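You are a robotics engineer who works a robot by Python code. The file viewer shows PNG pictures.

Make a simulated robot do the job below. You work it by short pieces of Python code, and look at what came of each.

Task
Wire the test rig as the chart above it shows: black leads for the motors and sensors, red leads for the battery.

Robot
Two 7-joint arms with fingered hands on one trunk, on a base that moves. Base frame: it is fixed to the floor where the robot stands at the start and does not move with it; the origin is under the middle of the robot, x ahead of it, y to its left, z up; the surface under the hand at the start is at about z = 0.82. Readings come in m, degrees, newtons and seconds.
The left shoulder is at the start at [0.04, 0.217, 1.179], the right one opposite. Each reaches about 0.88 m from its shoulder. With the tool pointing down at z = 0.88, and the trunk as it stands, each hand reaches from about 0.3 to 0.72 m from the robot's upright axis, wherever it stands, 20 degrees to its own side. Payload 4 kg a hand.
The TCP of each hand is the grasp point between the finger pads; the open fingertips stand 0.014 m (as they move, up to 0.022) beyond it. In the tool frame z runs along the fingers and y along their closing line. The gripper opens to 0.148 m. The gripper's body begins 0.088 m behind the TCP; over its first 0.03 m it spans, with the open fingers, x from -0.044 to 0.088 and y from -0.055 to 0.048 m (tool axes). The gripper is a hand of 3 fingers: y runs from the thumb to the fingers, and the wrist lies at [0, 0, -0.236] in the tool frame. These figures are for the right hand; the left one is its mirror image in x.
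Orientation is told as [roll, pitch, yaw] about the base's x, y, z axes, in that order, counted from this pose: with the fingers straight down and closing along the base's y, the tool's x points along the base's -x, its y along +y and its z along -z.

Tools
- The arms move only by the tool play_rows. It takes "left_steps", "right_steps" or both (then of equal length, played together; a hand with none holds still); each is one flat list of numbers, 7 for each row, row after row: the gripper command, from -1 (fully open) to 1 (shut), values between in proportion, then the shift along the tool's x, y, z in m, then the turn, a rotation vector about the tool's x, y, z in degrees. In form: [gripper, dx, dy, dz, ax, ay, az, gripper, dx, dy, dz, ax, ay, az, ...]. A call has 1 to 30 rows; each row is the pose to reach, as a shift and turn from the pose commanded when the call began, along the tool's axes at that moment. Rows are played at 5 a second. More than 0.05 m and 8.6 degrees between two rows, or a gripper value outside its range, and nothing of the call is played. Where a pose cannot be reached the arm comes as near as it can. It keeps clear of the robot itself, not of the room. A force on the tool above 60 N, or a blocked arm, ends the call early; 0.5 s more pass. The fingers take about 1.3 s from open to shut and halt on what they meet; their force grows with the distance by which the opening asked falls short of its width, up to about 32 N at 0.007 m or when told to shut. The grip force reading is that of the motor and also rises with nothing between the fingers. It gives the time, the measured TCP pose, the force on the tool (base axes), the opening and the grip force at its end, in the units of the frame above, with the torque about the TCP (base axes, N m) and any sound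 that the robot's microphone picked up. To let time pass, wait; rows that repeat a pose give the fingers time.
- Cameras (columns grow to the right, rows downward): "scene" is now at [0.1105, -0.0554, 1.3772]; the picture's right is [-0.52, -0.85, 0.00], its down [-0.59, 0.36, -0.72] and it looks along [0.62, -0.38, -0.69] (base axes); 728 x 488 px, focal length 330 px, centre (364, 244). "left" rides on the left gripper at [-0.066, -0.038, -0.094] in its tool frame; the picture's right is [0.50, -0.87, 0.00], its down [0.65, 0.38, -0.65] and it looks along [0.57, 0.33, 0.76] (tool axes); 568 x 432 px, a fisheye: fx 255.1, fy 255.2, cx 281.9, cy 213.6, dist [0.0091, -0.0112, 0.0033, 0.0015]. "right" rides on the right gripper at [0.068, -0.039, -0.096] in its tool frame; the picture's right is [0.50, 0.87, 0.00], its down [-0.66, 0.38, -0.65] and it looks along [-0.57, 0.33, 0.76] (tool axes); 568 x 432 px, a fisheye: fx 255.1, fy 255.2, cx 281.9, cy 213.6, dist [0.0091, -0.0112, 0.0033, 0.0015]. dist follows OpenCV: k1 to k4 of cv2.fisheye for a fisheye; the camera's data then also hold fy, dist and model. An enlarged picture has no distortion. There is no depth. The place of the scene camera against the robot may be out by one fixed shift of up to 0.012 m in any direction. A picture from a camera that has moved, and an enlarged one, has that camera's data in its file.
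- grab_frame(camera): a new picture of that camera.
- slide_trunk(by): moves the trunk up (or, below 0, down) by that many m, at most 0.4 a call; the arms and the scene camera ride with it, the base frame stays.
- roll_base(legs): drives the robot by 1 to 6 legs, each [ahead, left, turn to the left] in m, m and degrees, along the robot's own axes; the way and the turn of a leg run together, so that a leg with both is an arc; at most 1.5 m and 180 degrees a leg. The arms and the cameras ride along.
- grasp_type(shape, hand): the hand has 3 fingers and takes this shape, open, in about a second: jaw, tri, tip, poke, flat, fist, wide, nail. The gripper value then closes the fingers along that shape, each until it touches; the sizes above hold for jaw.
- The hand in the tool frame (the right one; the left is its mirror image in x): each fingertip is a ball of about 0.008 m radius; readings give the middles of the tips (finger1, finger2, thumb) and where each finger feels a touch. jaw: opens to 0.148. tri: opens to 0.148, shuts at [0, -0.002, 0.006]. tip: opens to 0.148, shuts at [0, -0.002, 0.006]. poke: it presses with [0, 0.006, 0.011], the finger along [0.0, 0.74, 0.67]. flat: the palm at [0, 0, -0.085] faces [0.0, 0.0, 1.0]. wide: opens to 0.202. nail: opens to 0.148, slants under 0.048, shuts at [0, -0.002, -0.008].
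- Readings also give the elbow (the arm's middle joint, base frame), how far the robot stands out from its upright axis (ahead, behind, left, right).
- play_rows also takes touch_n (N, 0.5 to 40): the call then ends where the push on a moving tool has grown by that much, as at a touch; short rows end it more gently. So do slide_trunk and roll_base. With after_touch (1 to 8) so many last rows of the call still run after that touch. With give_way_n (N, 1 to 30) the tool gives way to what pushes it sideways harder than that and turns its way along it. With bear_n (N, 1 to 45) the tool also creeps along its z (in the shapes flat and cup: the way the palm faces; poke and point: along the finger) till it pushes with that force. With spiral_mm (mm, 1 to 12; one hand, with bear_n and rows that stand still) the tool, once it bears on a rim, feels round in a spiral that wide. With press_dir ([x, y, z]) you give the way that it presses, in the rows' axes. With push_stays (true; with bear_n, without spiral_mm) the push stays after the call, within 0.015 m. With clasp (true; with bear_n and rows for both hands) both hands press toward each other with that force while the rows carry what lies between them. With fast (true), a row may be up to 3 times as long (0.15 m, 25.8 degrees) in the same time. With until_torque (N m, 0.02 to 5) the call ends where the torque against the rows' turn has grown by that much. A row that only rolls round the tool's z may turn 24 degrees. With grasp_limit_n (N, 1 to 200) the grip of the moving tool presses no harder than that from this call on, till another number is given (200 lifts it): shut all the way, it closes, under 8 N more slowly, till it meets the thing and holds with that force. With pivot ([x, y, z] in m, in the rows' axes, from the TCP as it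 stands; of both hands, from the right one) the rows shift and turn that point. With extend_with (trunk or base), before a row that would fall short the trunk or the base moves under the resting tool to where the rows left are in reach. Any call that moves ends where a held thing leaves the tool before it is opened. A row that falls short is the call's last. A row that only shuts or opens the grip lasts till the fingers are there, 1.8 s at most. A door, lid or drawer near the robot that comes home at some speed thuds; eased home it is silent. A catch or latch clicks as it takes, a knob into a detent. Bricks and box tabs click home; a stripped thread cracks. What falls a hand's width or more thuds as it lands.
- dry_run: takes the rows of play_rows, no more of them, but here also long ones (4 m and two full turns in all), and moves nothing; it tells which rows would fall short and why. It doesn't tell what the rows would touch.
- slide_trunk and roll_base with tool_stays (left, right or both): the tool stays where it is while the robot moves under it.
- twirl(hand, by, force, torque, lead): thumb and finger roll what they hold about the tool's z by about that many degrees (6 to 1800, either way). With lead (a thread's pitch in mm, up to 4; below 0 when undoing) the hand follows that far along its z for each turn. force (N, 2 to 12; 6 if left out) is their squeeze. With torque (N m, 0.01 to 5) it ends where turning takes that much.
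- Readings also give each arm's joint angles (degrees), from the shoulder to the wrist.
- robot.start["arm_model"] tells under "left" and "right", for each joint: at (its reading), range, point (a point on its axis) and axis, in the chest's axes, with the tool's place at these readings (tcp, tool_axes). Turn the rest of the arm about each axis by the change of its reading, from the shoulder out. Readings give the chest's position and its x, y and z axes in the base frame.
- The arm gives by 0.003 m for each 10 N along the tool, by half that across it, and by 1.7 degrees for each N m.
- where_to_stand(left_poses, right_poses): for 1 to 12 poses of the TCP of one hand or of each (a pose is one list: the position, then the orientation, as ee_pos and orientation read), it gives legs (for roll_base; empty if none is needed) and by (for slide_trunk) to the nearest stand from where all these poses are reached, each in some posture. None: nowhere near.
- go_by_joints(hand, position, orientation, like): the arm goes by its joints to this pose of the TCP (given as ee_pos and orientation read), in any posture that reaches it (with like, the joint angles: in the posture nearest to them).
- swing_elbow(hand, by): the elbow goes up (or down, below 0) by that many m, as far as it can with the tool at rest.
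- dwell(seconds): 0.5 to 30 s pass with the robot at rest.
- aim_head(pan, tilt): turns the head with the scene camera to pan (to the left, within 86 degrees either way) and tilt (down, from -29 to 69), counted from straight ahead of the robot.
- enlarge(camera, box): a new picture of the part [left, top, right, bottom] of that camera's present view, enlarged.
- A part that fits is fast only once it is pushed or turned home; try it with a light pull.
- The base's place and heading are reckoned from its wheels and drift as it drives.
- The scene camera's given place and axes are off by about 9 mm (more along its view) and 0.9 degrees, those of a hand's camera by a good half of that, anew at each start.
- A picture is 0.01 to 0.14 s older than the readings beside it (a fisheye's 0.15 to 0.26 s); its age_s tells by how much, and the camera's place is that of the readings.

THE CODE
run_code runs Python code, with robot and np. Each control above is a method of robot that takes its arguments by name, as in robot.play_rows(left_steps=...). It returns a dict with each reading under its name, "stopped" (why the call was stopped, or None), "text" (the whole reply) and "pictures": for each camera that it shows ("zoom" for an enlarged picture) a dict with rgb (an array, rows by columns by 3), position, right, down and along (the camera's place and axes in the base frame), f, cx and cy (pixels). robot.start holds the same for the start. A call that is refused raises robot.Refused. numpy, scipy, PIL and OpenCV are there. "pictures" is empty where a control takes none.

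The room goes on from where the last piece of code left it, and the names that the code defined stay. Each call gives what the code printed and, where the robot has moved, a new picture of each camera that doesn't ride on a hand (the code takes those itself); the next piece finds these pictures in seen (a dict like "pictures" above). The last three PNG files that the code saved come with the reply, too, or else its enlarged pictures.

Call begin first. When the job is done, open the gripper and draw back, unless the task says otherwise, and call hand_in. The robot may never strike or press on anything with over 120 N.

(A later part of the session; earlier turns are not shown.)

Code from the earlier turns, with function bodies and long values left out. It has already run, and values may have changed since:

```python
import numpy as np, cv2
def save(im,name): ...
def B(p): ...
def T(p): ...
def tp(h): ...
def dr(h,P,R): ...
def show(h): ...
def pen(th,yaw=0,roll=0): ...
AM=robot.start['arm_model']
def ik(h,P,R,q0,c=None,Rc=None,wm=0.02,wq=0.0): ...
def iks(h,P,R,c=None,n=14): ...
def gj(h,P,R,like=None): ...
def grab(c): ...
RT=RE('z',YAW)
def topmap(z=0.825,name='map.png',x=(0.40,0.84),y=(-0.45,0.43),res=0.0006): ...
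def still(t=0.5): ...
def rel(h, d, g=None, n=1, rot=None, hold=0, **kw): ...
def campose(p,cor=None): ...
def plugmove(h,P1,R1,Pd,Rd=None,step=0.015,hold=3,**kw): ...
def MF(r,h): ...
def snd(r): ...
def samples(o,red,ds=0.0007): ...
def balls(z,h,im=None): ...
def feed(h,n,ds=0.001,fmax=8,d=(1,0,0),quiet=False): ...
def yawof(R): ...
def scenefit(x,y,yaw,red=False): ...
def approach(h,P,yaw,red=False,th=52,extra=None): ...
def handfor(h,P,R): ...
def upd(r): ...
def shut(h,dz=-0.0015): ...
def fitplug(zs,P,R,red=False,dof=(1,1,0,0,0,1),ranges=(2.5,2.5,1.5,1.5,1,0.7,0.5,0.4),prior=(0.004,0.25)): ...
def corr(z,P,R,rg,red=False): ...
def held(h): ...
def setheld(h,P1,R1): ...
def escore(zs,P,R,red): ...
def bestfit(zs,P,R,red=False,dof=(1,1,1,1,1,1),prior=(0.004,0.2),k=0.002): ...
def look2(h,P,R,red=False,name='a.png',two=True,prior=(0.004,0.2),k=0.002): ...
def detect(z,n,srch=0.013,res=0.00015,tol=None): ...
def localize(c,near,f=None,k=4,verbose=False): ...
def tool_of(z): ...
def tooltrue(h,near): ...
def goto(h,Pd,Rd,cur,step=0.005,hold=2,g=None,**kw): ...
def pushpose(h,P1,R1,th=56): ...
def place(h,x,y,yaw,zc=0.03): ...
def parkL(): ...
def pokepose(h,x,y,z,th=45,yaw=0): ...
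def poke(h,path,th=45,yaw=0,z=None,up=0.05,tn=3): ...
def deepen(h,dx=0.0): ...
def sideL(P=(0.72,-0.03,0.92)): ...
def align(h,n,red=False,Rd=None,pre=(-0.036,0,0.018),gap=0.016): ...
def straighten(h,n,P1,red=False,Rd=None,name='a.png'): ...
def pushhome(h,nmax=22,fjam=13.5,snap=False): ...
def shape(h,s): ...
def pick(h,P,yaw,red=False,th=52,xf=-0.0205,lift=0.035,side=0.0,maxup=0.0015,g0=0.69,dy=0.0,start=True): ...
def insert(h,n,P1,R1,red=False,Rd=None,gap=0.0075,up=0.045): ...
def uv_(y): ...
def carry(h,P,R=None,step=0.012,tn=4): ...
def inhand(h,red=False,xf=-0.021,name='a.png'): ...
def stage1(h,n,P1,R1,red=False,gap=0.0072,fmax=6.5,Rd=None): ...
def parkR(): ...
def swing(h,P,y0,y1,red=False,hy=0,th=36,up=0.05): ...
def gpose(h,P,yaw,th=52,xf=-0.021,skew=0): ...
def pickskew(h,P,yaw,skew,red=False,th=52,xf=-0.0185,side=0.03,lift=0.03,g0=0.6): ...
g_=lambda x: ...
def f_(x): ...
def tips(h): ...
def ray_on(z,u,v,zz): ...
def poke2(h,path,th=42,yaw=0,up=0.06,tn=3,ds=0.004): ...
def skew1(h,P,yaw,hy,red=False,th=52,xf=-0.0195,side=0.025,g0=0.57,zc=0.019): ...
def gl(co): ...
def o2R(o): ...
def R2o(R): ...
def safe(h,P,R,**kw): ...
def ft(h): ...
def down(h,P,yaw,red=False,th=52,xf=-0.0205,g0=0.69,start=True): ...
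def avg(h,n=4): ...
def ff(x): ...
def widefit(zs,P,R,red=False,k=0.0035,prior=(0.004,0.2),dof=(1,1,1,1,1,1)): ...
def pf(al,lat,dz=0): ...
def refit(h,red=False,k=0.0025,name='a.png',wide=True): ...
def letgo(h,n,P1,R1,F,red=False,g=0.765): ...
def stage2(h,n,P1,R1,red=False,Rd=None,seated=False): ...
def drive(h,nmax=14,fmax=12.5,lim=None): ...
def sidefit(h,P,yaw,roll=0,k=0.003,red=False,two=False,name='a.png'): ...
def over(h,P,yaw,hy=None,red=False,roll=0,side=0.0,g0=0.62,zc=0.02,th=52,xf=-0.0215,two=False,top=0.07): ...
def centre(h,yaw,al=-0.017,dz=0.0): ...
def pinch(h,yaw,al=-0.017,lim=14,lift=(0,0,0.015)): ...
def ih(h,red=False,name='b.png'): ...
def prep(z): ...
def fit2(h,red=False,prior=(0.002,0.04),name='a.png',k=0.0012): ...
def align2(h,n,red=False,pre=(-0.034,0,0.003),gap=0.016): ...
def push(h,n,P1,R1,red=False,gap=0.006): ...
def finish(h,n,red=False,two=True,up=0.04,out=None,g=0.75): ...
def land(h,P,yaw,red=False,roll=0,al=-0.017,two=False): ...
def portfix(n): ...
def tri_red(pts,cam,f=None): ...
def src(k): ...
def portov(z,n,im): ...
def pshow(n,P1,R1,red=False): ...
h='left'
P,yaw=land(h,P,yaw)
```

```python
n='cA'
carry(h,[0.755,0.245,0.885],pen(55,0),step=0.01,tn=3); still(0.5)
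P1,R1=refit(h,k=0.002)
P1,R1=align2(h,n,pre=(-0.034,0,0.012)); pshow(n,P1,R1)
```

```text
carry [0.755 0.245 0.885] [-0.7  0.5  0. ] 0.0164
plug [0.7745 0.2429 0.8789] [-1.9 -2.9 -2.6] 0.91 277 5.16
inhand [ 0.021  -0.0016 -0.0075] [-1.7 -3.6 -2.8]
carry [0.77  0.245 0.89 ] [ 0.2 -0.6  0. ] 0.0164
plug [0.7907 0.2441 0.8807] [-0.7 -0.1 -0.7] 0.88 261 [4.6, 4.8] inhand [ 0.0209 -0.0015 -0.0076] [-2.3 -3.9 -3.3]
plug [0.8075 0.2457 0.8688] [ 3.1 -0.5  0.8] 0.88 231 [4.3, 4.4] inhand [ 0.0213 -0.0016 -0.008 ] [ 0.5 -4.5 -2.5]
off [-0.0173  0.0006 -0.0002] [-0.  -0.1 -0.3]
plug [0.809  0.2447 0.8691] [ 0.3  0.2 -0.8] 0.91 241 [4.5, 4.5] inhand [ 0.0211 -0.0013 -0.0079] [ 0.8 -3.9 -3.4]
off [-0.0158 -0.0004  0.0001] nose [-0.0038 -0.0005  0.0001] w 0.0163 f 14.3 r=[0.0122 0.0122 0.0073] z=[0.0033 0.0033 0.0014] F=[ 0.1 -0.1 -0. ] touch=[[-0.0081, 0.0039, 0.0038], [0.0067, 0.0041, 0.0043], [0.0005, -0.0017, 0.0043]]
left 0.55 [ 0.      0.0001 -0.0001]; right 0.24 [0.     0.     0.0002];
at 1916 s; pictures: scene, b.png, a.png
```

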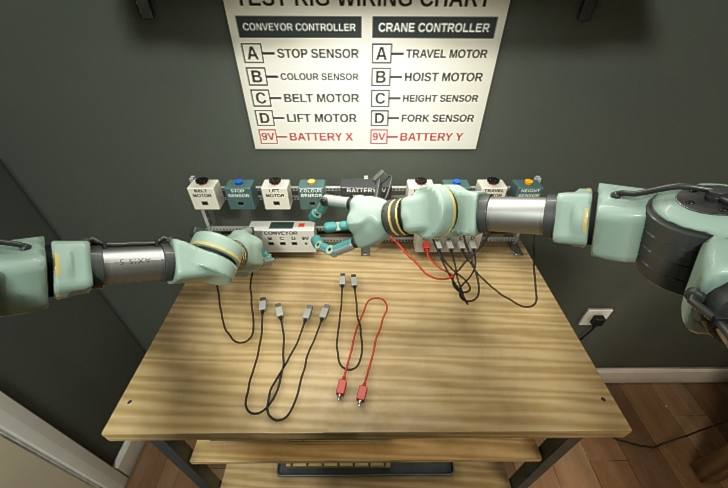

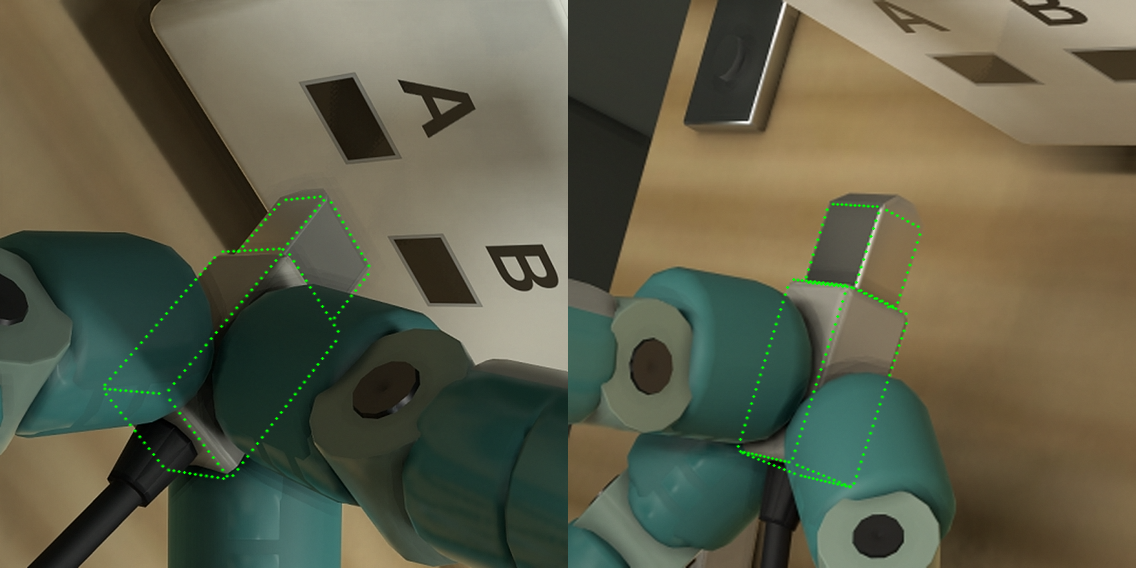

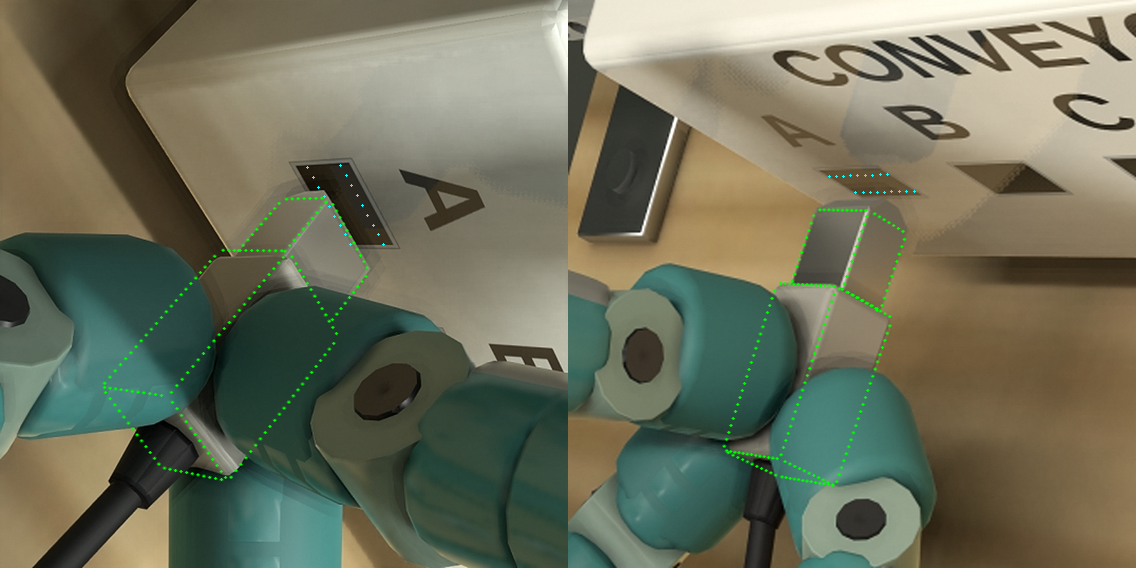

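```python
snap,P1,R1=push(h,n,P1,R1)
if snap: finish(h,n)
```

```text
[(-0.1, 0.1, 0.1), (-0.3, -0.1, -0.3), (-0.1, -0.0, 0.2), (0.2, -0.2, -0.3), (-0.3, 0.4, -0.1), (-1.1, 0.4, -0.1), (-2.1, -0.2, -0.2), (-2.4, -0.4, 0.1), (-2.9, -0.5, 0.2), (-2.4, -0.7, -0.0), (-3.5, -0.3, 0.1), (-4.4, 0.1, 0.1)] 0.0177
plug [0.8191 0.2449 0.8695] [-3.1  0.6  0.1] 0.96 156 4.62
in [-0.0057 -0.0002  0.0005]
[(-4.8, -0.5, 0.4), (-5.4, -0.4, 1.0), (-6.8, -0.5, 0.9), (-7.9, -0.4, 0.9), (-9.4, -0.5, 0.5), (-9.7, -0.5, 0.8), (-6.7, -0.1, 0.5), 'snap', (-7.2, -0.8, 0.0), (-8.3, 0.3, 0.3), (-10.2, -0.0, 0.4)]
w 0.0164 f 24.3 r=[0.0128 0.0125 0.0055] z=[0.0036 0.0027 0.0011] F=[-10.2  -0.    0.4] touch=[[-0.0066, 0.0051, 0.0032], [0.0065, 0.0049, 0.0037], [0.0001, -0.0005, 0.004]]
plug [0.8245 0.2453 0.87  ] [0.5 0.9 3.3] 0.92 103 4.77
snap True [-0.0003  0.0002  0.001 ]
pull [-9.3, -7.1, -5.7, -3.1, -2.1, -0.4, 1.0, 2.7]
open [-0.7 -0.6  1. ] None
[-0.1 -0.1  0.5]
plug [0.8247 0.2454 0.8693] [-0.5 -0.7  0.5] 0.96 292 5.11
cA gap [-0.0001  0.0003  0.0003]
at 1948 s; pictures: scene, a.png, b.png
```

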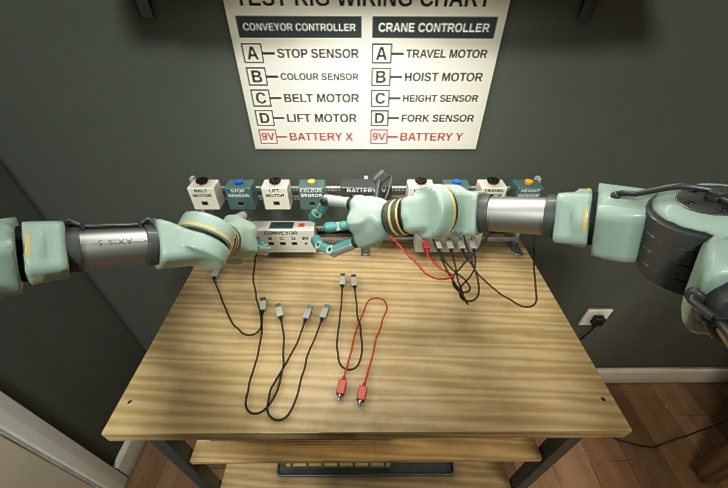

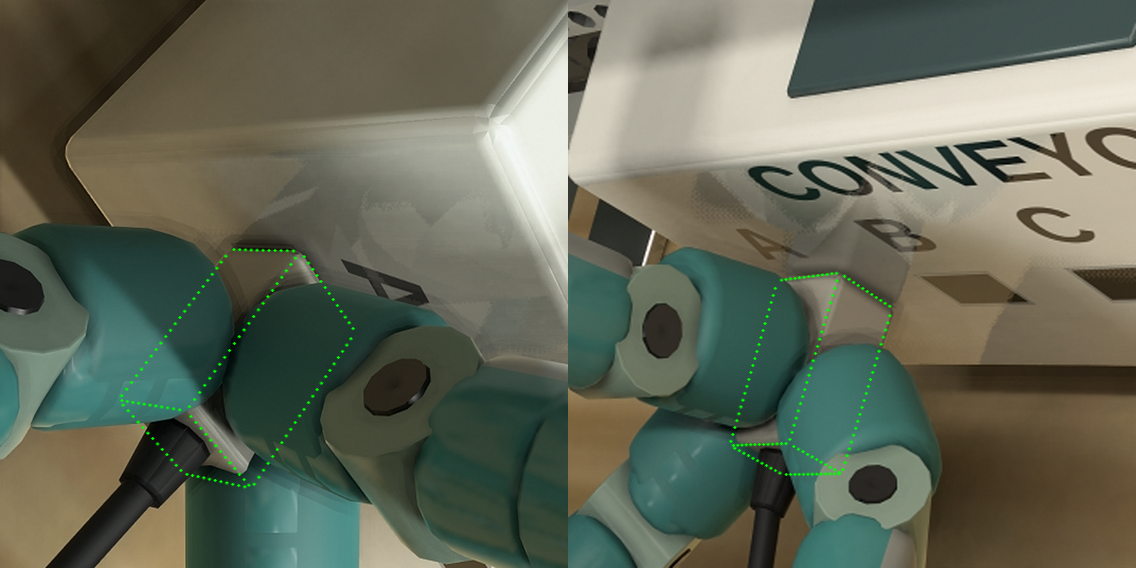

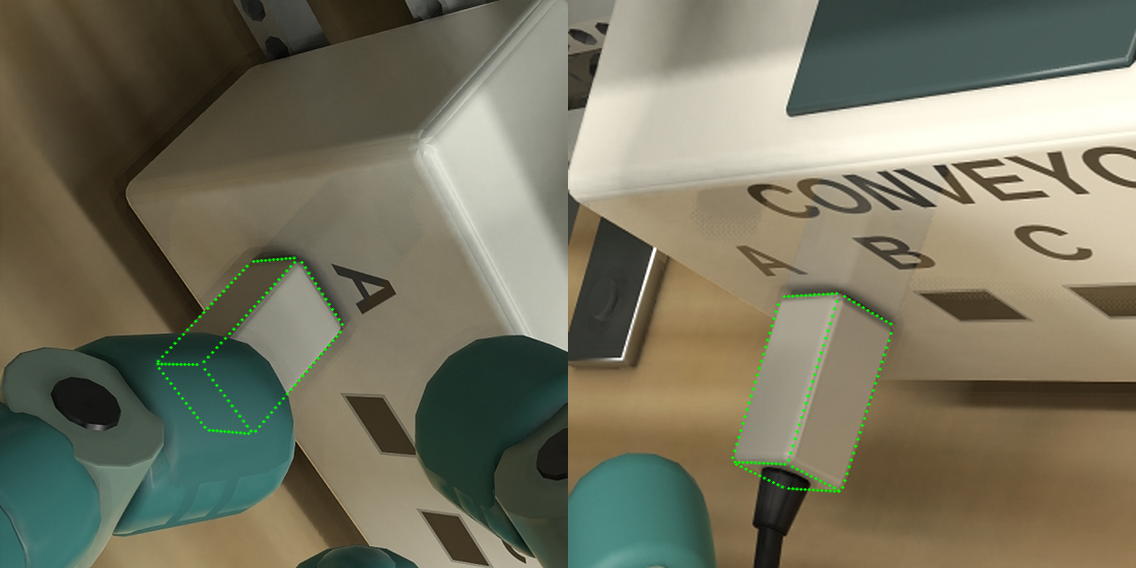

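```python
def clearL():
    p=tp('left')[0]
    if p[2]<1.04: safe('left',[min(p[0]-0.03,0.72),p[1],1.05],tp('left')[1],step=0.025)
    safe('left',[0.64,0.42,1.10],pen(62,-10))
def clearR():
    p=tp('right')[0]
    if p[2]<1.08: safe('right',[min(p[0],0.69),p[1],1.09],tp('right')[1],step=0.025)
    safe('right',[0.64,-0.22,1.12],pen(65,60))
rel(h,[-0.04,0,0.03],n=3,touch_n=3)
clearL(); clearR(); still(0.5)
def lmap(): return topmap(y=(-0.20,0.43),x=(0.40,0.86),res=0.0005)
im=lmap(); save(grab('left')['rgb'],'a.png')
```

```text
at 1958 s; pictures: scene, map.png, a.png
```

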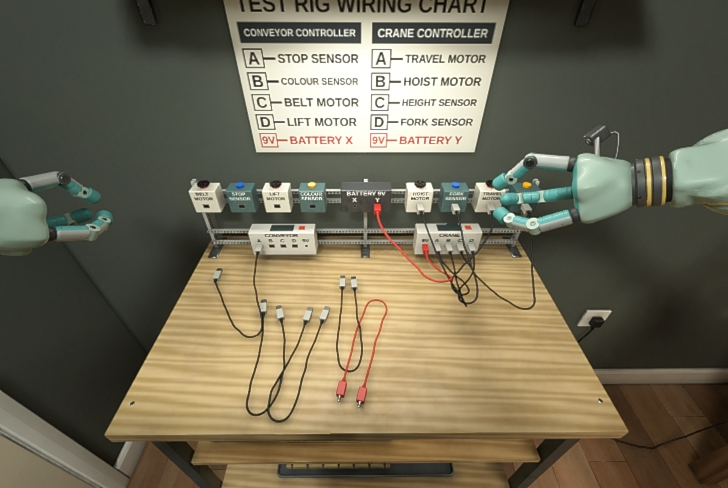

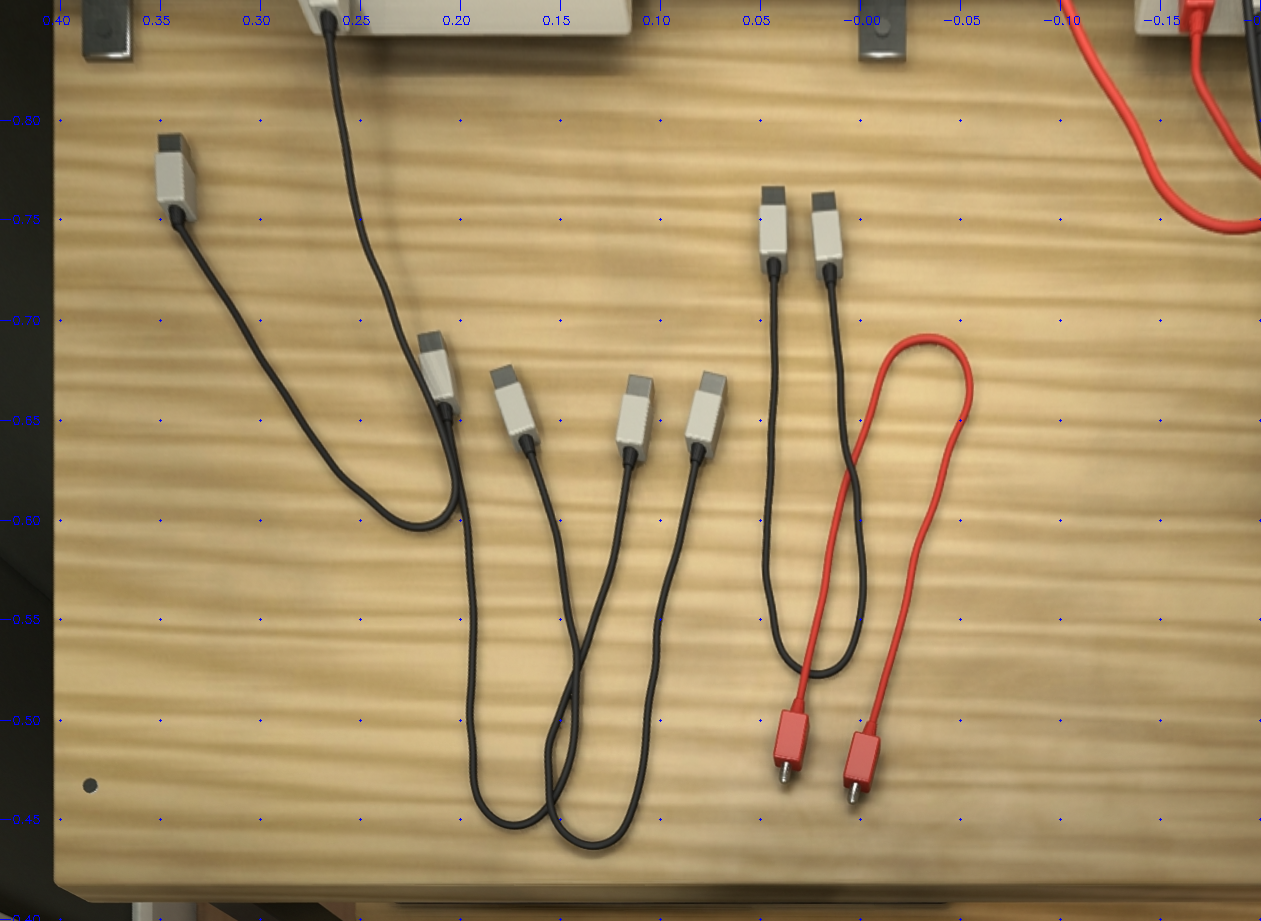

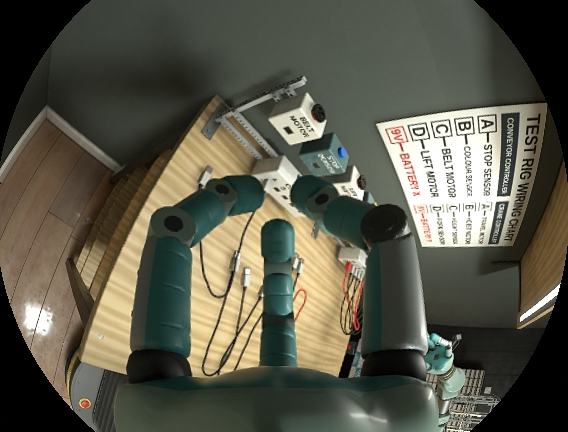

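```python
shape(h,'poke')
safe(h,[0.69,0.24,0.98],pen(42,-10))
r=poke2(h,[(0.720,0.208),(0.716,0.25),(0.70,0.285)],th=40,yaw=-10,tn=2.5)
still(0.5); im1=grab('left')['rgb']
rel(h,[0,-0.008,0.002],n=2); rel(h,[-0.005,-0.01,0.06],n=5,touch_n=3)
clearL(); still(0.5); im=lmap(); save(im1,'a.png')
```

```text
STOP stopped in row 11 (left hand): the force on the tool changed by as much as was asked; the commanded pose now lies on the row's line, as far along as the tool got
down [0.0001 0.     0.0003] [ 0.3 -0.4  0.7]
[-0.1 -1.   0.9] -0.0012
at 1983 s; pictures: scene, map.png, a.png
```

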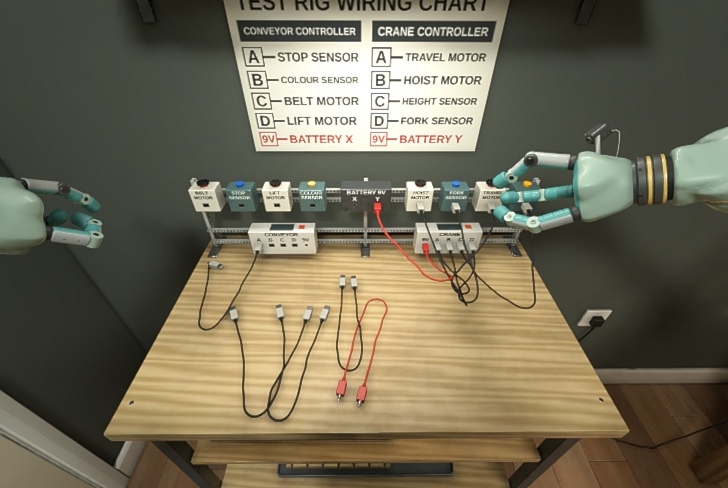

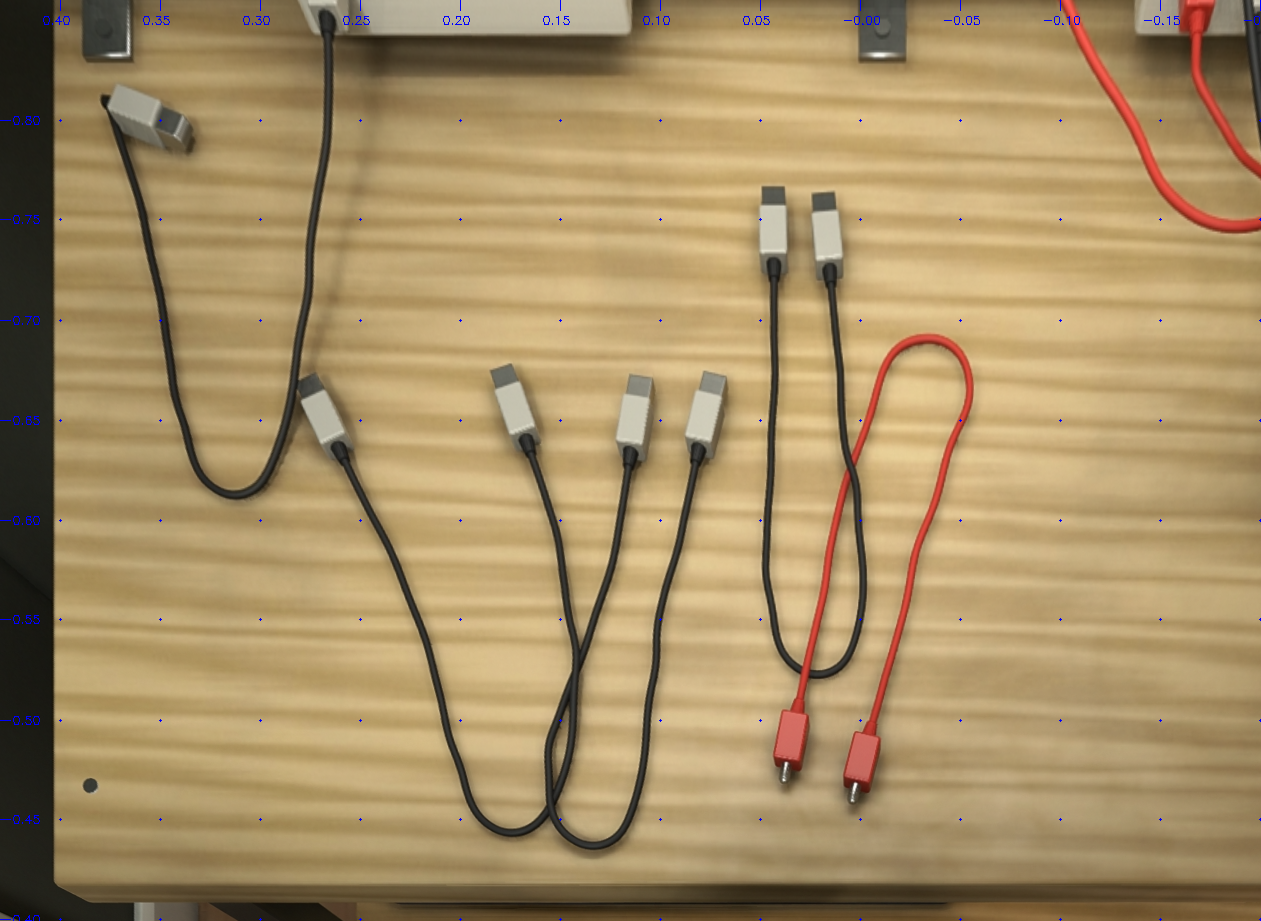

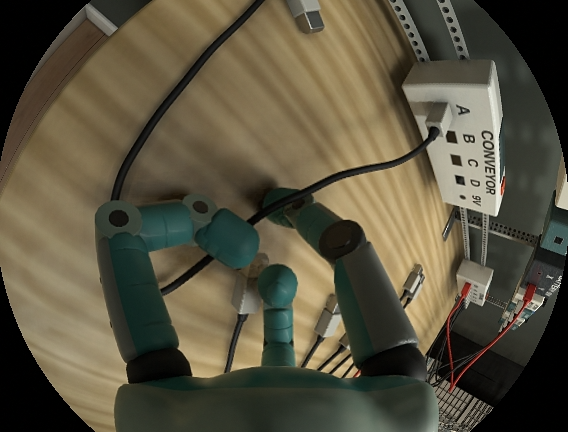

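```python
shape(h,'jaw')
P,yaw,im=scenefit(0.665,0.176,17); save(im,'b.png')
safe(h,[0.63,0.20,0.98],pen(55,10),g=0.62)
P,yaw=over(h,P,yaw,hy=yaw-3)
P,yaw=land(h,P,yaw); show(h)
```

```text
scene [0.6629 0.1749 0.825 ] [ 0.   0.  19.1] 0.98 255
fit [0.6624 0.175  0.825 ] [ 0.   0.  18.8] 0.96 162 4.69 [ 0.2 -0.1 -0.1]
 tips [[-0.0215, 0.0204, 0.0193], [-0.0225, -0.0188, 0.0192]]
STOP stopped in row 7 (left hand): the force on the tool changed by as much as was asked; the commanded pose now lies on the row's line, as far along as the tool got
STOP stopped in row 3 (left hand): the force on the tool changed by as much as was asked; the commanded pose now lies on the row's line, as far along as the tool got
fit [0.6677 0.1735 0.825 ] [ 0.   0.  18.9] 1.0 223 5.05 [-0.9  0.2  2.8]
 tips [[-0.0201, 0.0219, 0.002], [-0.0209, -0.016, 0.0035]]
left T pos [0.645  0.1681 0.84  ] ori [-51.7  -0.2 105.9] F [-0.8  0.3  2.5] w 0.0271 gf 0.0 elbow [0.44 0.36 1.11] q [79.8, 29.5, -116.4, 112.8, 52.5, -105.9, -27.0]
at 2000 s; pictures: scene, b.png, a.png
```

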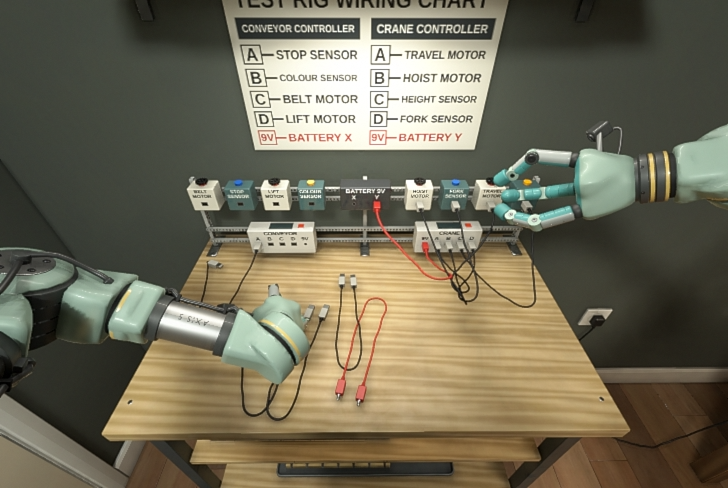

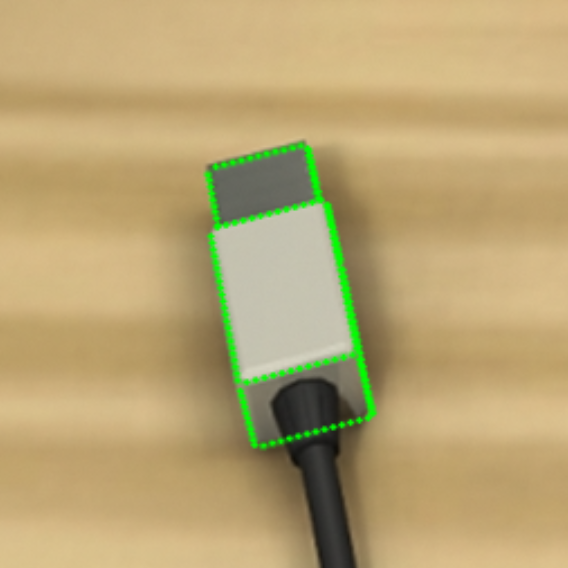

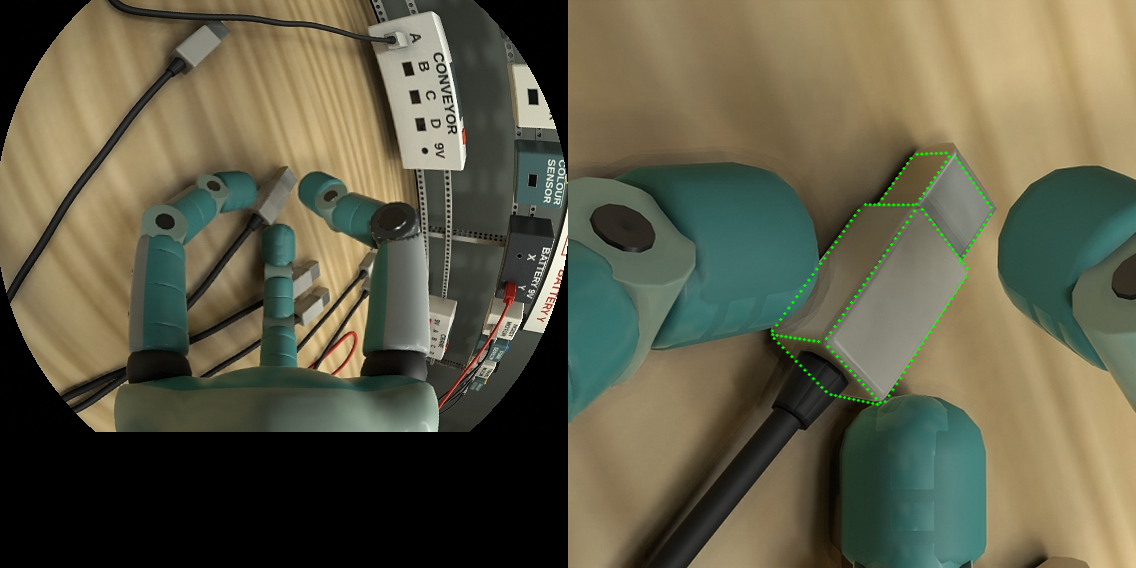

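```python
rel(h,[0,0,0.0015],hold=2); still(); P,yaw=sidefit(h,P,yaw)
pinch(h,yaw); ih(h)
safe('right',[0.68,-0.05,1.10],pen(65,65),step=0.035)
safe('right',[0.715,0.015,1.01],pen(65,65),step=0.02,touch_n=3); show('right')
```

```text
fit [0.6644 0.1735 0.825 ] [ 0.   0.  18.6] 0.96 227 4.93 [0.  0.3 1.5]
 tips [[-0.0191, 0.0223, 0.0014], [-0.0212, -0.0161, 0.0015]]
STOP stopped in row 7 (left hand): the force on the tool changed by as much as was asked; the commanded pose now lies on the row's line, as far along as the tool got
w 0.0197 f 0.1 r=[0.0182 0.0182 0.018 ] z=[0.0059 0.0056 0.0062] F=[-0.3 -0.3  2. ] touch=[[-0.0186, 0.0153, 0.0111], [0.0191, 0.016, 0.011], None]
STOP stopped in row 4 (left hand): the force on the tool changed by as much as was asked; the commanded pose now lies on the row's line, as far along as the tool got
w 0.0159 f 0.1 r=[0.0153 0.0155 0.0161] z=[0.0063 0.0054 0.0058] F=[ 0.3 -0.2  2.1] touch=[[-0.0096, 0.0102, 0.0061], [0.0113, 0.0105, 0.0088], None]
w 0.0136 f 13.6 r=[0.0134 0.012  0.0068] z=[0.0038 0.0043 0.0022] F=[0.1 0.2 0.2] touch=[[-0.0075, 0.0024, 0.0038], [0.007, 0.0033, 0.0056], [-0.0003, -0.0021, 0.0053]]
w 0.0133 f 14.2 r=[0.0134 0.0112 0.0068] z=[0.0044 0.0051 0.0022] F=[ 0.1 -0.1 -0.2] touch=[[-0.0077, 0.004, 0.0041], [0.006, 0.0047, 0.0052], [0.0001, -0.0021, 0.0063]]
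w 0.0132 f 14.0 r=[0.0126 0.0125 0.0068] z=[0.0054 0.0045 0.0022] F=[ 0.1  0.2 -0.2] touch=[[-0.0069, 0.0045, 0.0043], [0.0066, 0.0043, 0.0045], [-0.0002, -0.0018, 0.0065]]
0.9 113 5.22 inhand [ 0.0223  0.0002 -0.0069] [ 0.8 -6.5  1.8]
right T pos [0.715  0.015  1.0071] ori [-64.6   0.  155.2] F [-0.1  0.1  0.1] w 0.0299 gf 0.1 elbow [ 0.43 -0.38  1.17] q [88.1, 30.0, -101.3, 84.9, -58.1, 19.1, -45.9]
at 2024 s; pictures: scene, a.png, b.png
```

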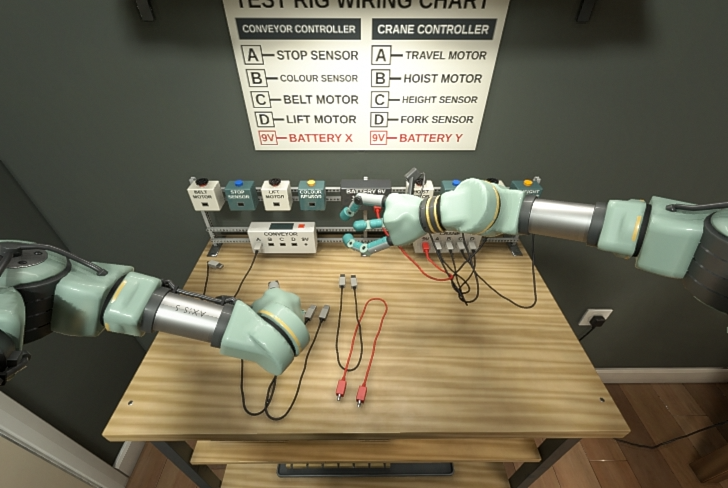

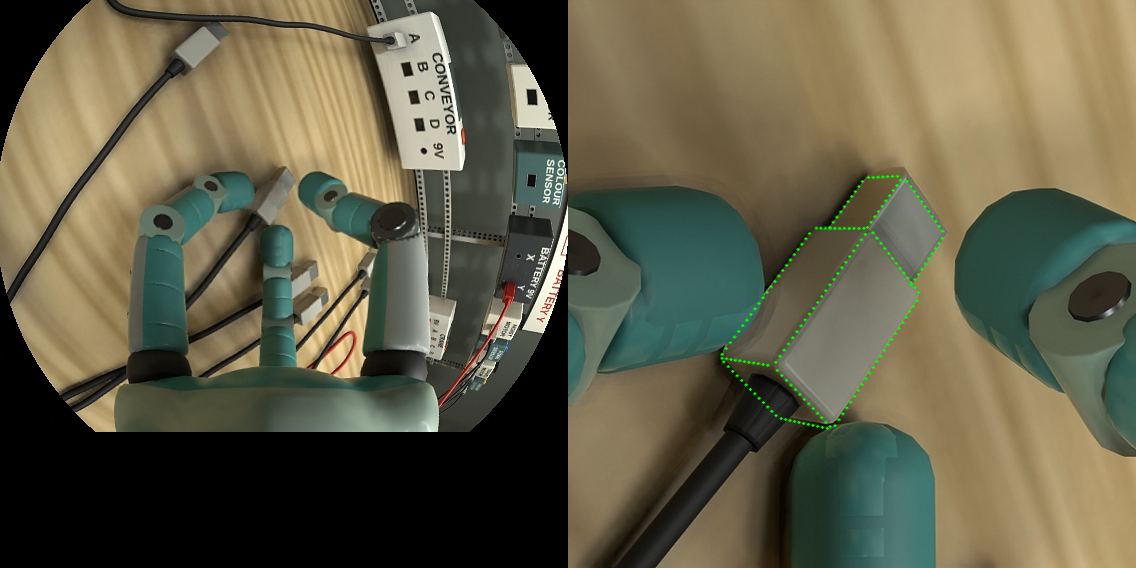

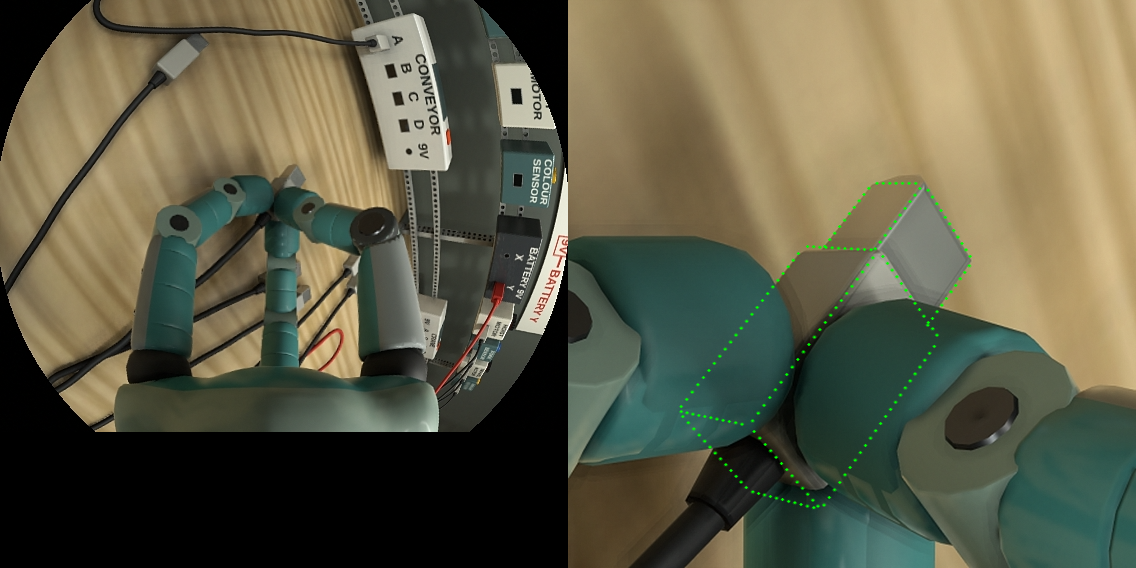

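```python
n='cC'
carry(h,[0.68,0.175,0.875],pen(54,8),step=0.01,tn=3)
carry(h,[0.755,0.188,0.887],pen(53,0),step=0.01,tn=3); still(0.5)
P1,R1=refit(h,k=0.002)
P1,R1=align2(h,n,pre=(-0.034,0,0.012)); pshow(n,P1,R1)
```

```text
carry [0.68  0.175 0.875] [-0.5  0.5 -0.3] 0.0138
carry [0.755 0.188 0.887] [-0.2  1.3  0.3] 0.0127
plug [0.7779 0.186  0.878 ] [-1.8  0.1 -0.1] 0.91 276 4.92
inhand [ 0.0231 -0.0004 -0.0083] [-2.  -3.1 -0.4]
carry [0.768 0.189 0.891] [ 0.5 -0.  -0.2] 0.0134
plug [0.792  0.1901 0.8818] [ 0.5 -0.3  0.1] 0.92 280 [4.7, 5.0] inhand [ 0.0228 -0.0003 -0.0079] [-1.6 -3.5 -0. ]
plug [0.8075 0.1899 0.8691] [-0.4 -0.4 -0.4] 0.93 254 [4.4, 4.4] inhand [ 0.0228 -0.0005 -0.0077] [-1.9 -3.7 -0.5]
off [-0.0173  0.0008  0.0001] [-0.2  0.  -0.1]
plug [0.809  0.1893 0.8687] [ 2.6 -0.6 -0.6] 0.88 268 [4.3, 4.6] inhand [ 0.023  -0.0004 -0.008 ] [ 0.6 -4.5 -1.2]
off [-0.0158  0.0002 -0.0003] nose [-0.0038  0.     -0.0002] w 0.0136 f 14.0 r=[0.0125 0.0125 0.0079] z=[0.0046 0.0045 0.0035] F=[ 0.  -0.1 -0.3] touch=[[-0.0065, 0.0037, 0.004], [0.0066, 0.0043, 0.0043], [-0.0001, -0.0033, 0.0076]]
left 0.59 [ 0.      0.0001 -0.    ]; right 0.25 [ 0.      0.0001 -0.0001];
at 2036 s; pictures: scene, b.png, a.png
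```

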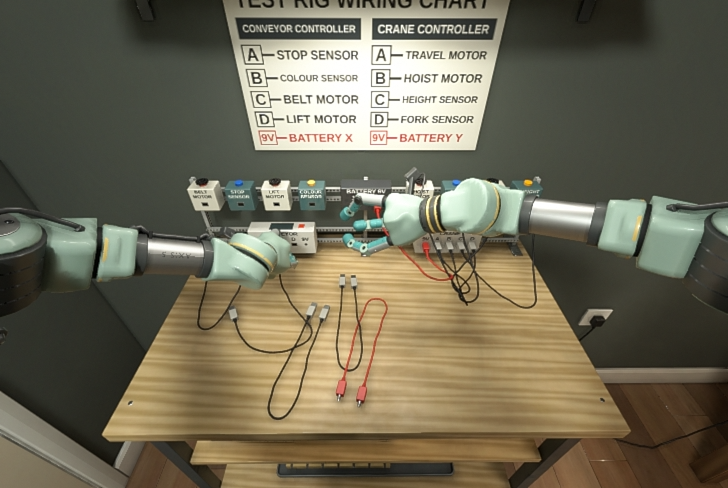

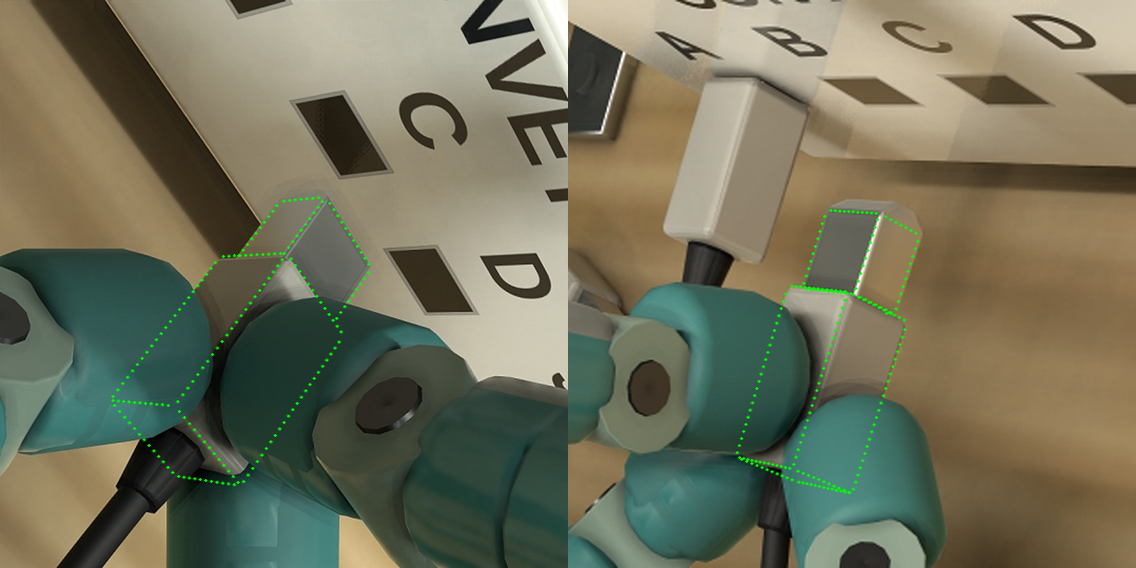

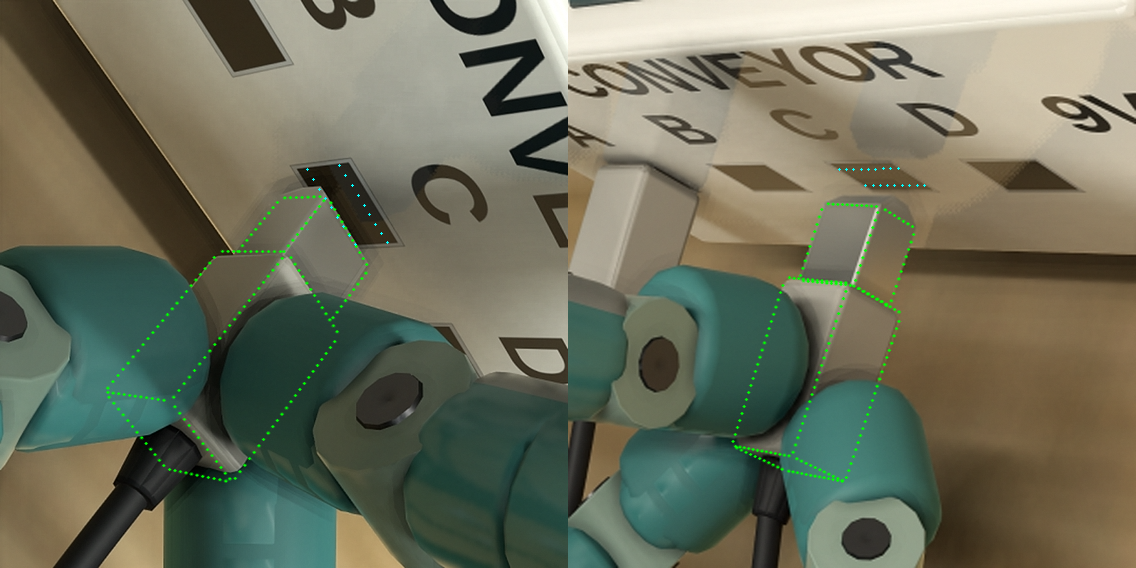

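```python
snap,P1,R1=push(h,n,P1,R1)
if snap:
    finish(h,n); rel(h,[-0.04,0,0.03],n=3,touch_n=3); clearL(); clearR(); still(0.5); im=lmap()
```

```text
[(-0.3, -0.2, -0.3), (0.0, 0.1, 0.1), (0.1, 0.1, 0.1), (0.1, -0.1, -0.1), (-0.3, -0.2, 0.1), (-0.7, 0.3, 0.1), (-2.2, -0.0, 0.7), (-2.9, 0.1, 0.5), (-3.6, -0.3, 0.6), (-3.0, 0.1, 0.6), (-3.6, 0.1, 1.0), (-4.8, -0.3, 0.7), (-5.4, 0.0, 0.8)] 0.0138
plug [0.8191 0.1889 0.8692] [-0.1 -1.2 -0.2] 0.95 165 4.79
in [-0.0057 -0.0002  0.0002]
[(-5.7, -0.2, 1.3), (-7.4, -0.0, 1.7), (-7.5, 0.1, 0.8), (-8.9, 0.0, 1.7), (-9.7, -0.2, 1.2), (-6.8, 0.1, 0.8), 'snap', (-7.2, -0.3, 0.2), (-7.5, 0.2, 0.7), (-9.9, 0.6, 0.4)]
w 0.0134 f 23.6 r=[0.0125 0.0121 0.0066] z=[0.0046 0.004  0.0023] F=[-9.9  0.6  0.4] touch=[[-0.0067, 0.004, 0.0036], [0.0065, 0.0039, 0.0048], [0.0, -0.0006, 0.0042]]
plug [0.8243 0.1893 0.8695] [ 2.7 -0.9  1.3] 0.97 108 4.78
snap True [-0.0005  0.0002  0.0005]
pull [-9.0, -6.6, -4.4, -2.2, -2.3, 0.0, 2.8]
open [-0.9 -0.4  0.3] None
[ 0.  -0.2  0.1]
plug [0.8249 0.1888 0.869 ] [ 4.3 -0.9  0.8] 0.97 290 5.05
cC gap [ 0.0001 -0.0003  0.    ]
at 2090 s; pictures: scene, a.png, b.png, map.png
```

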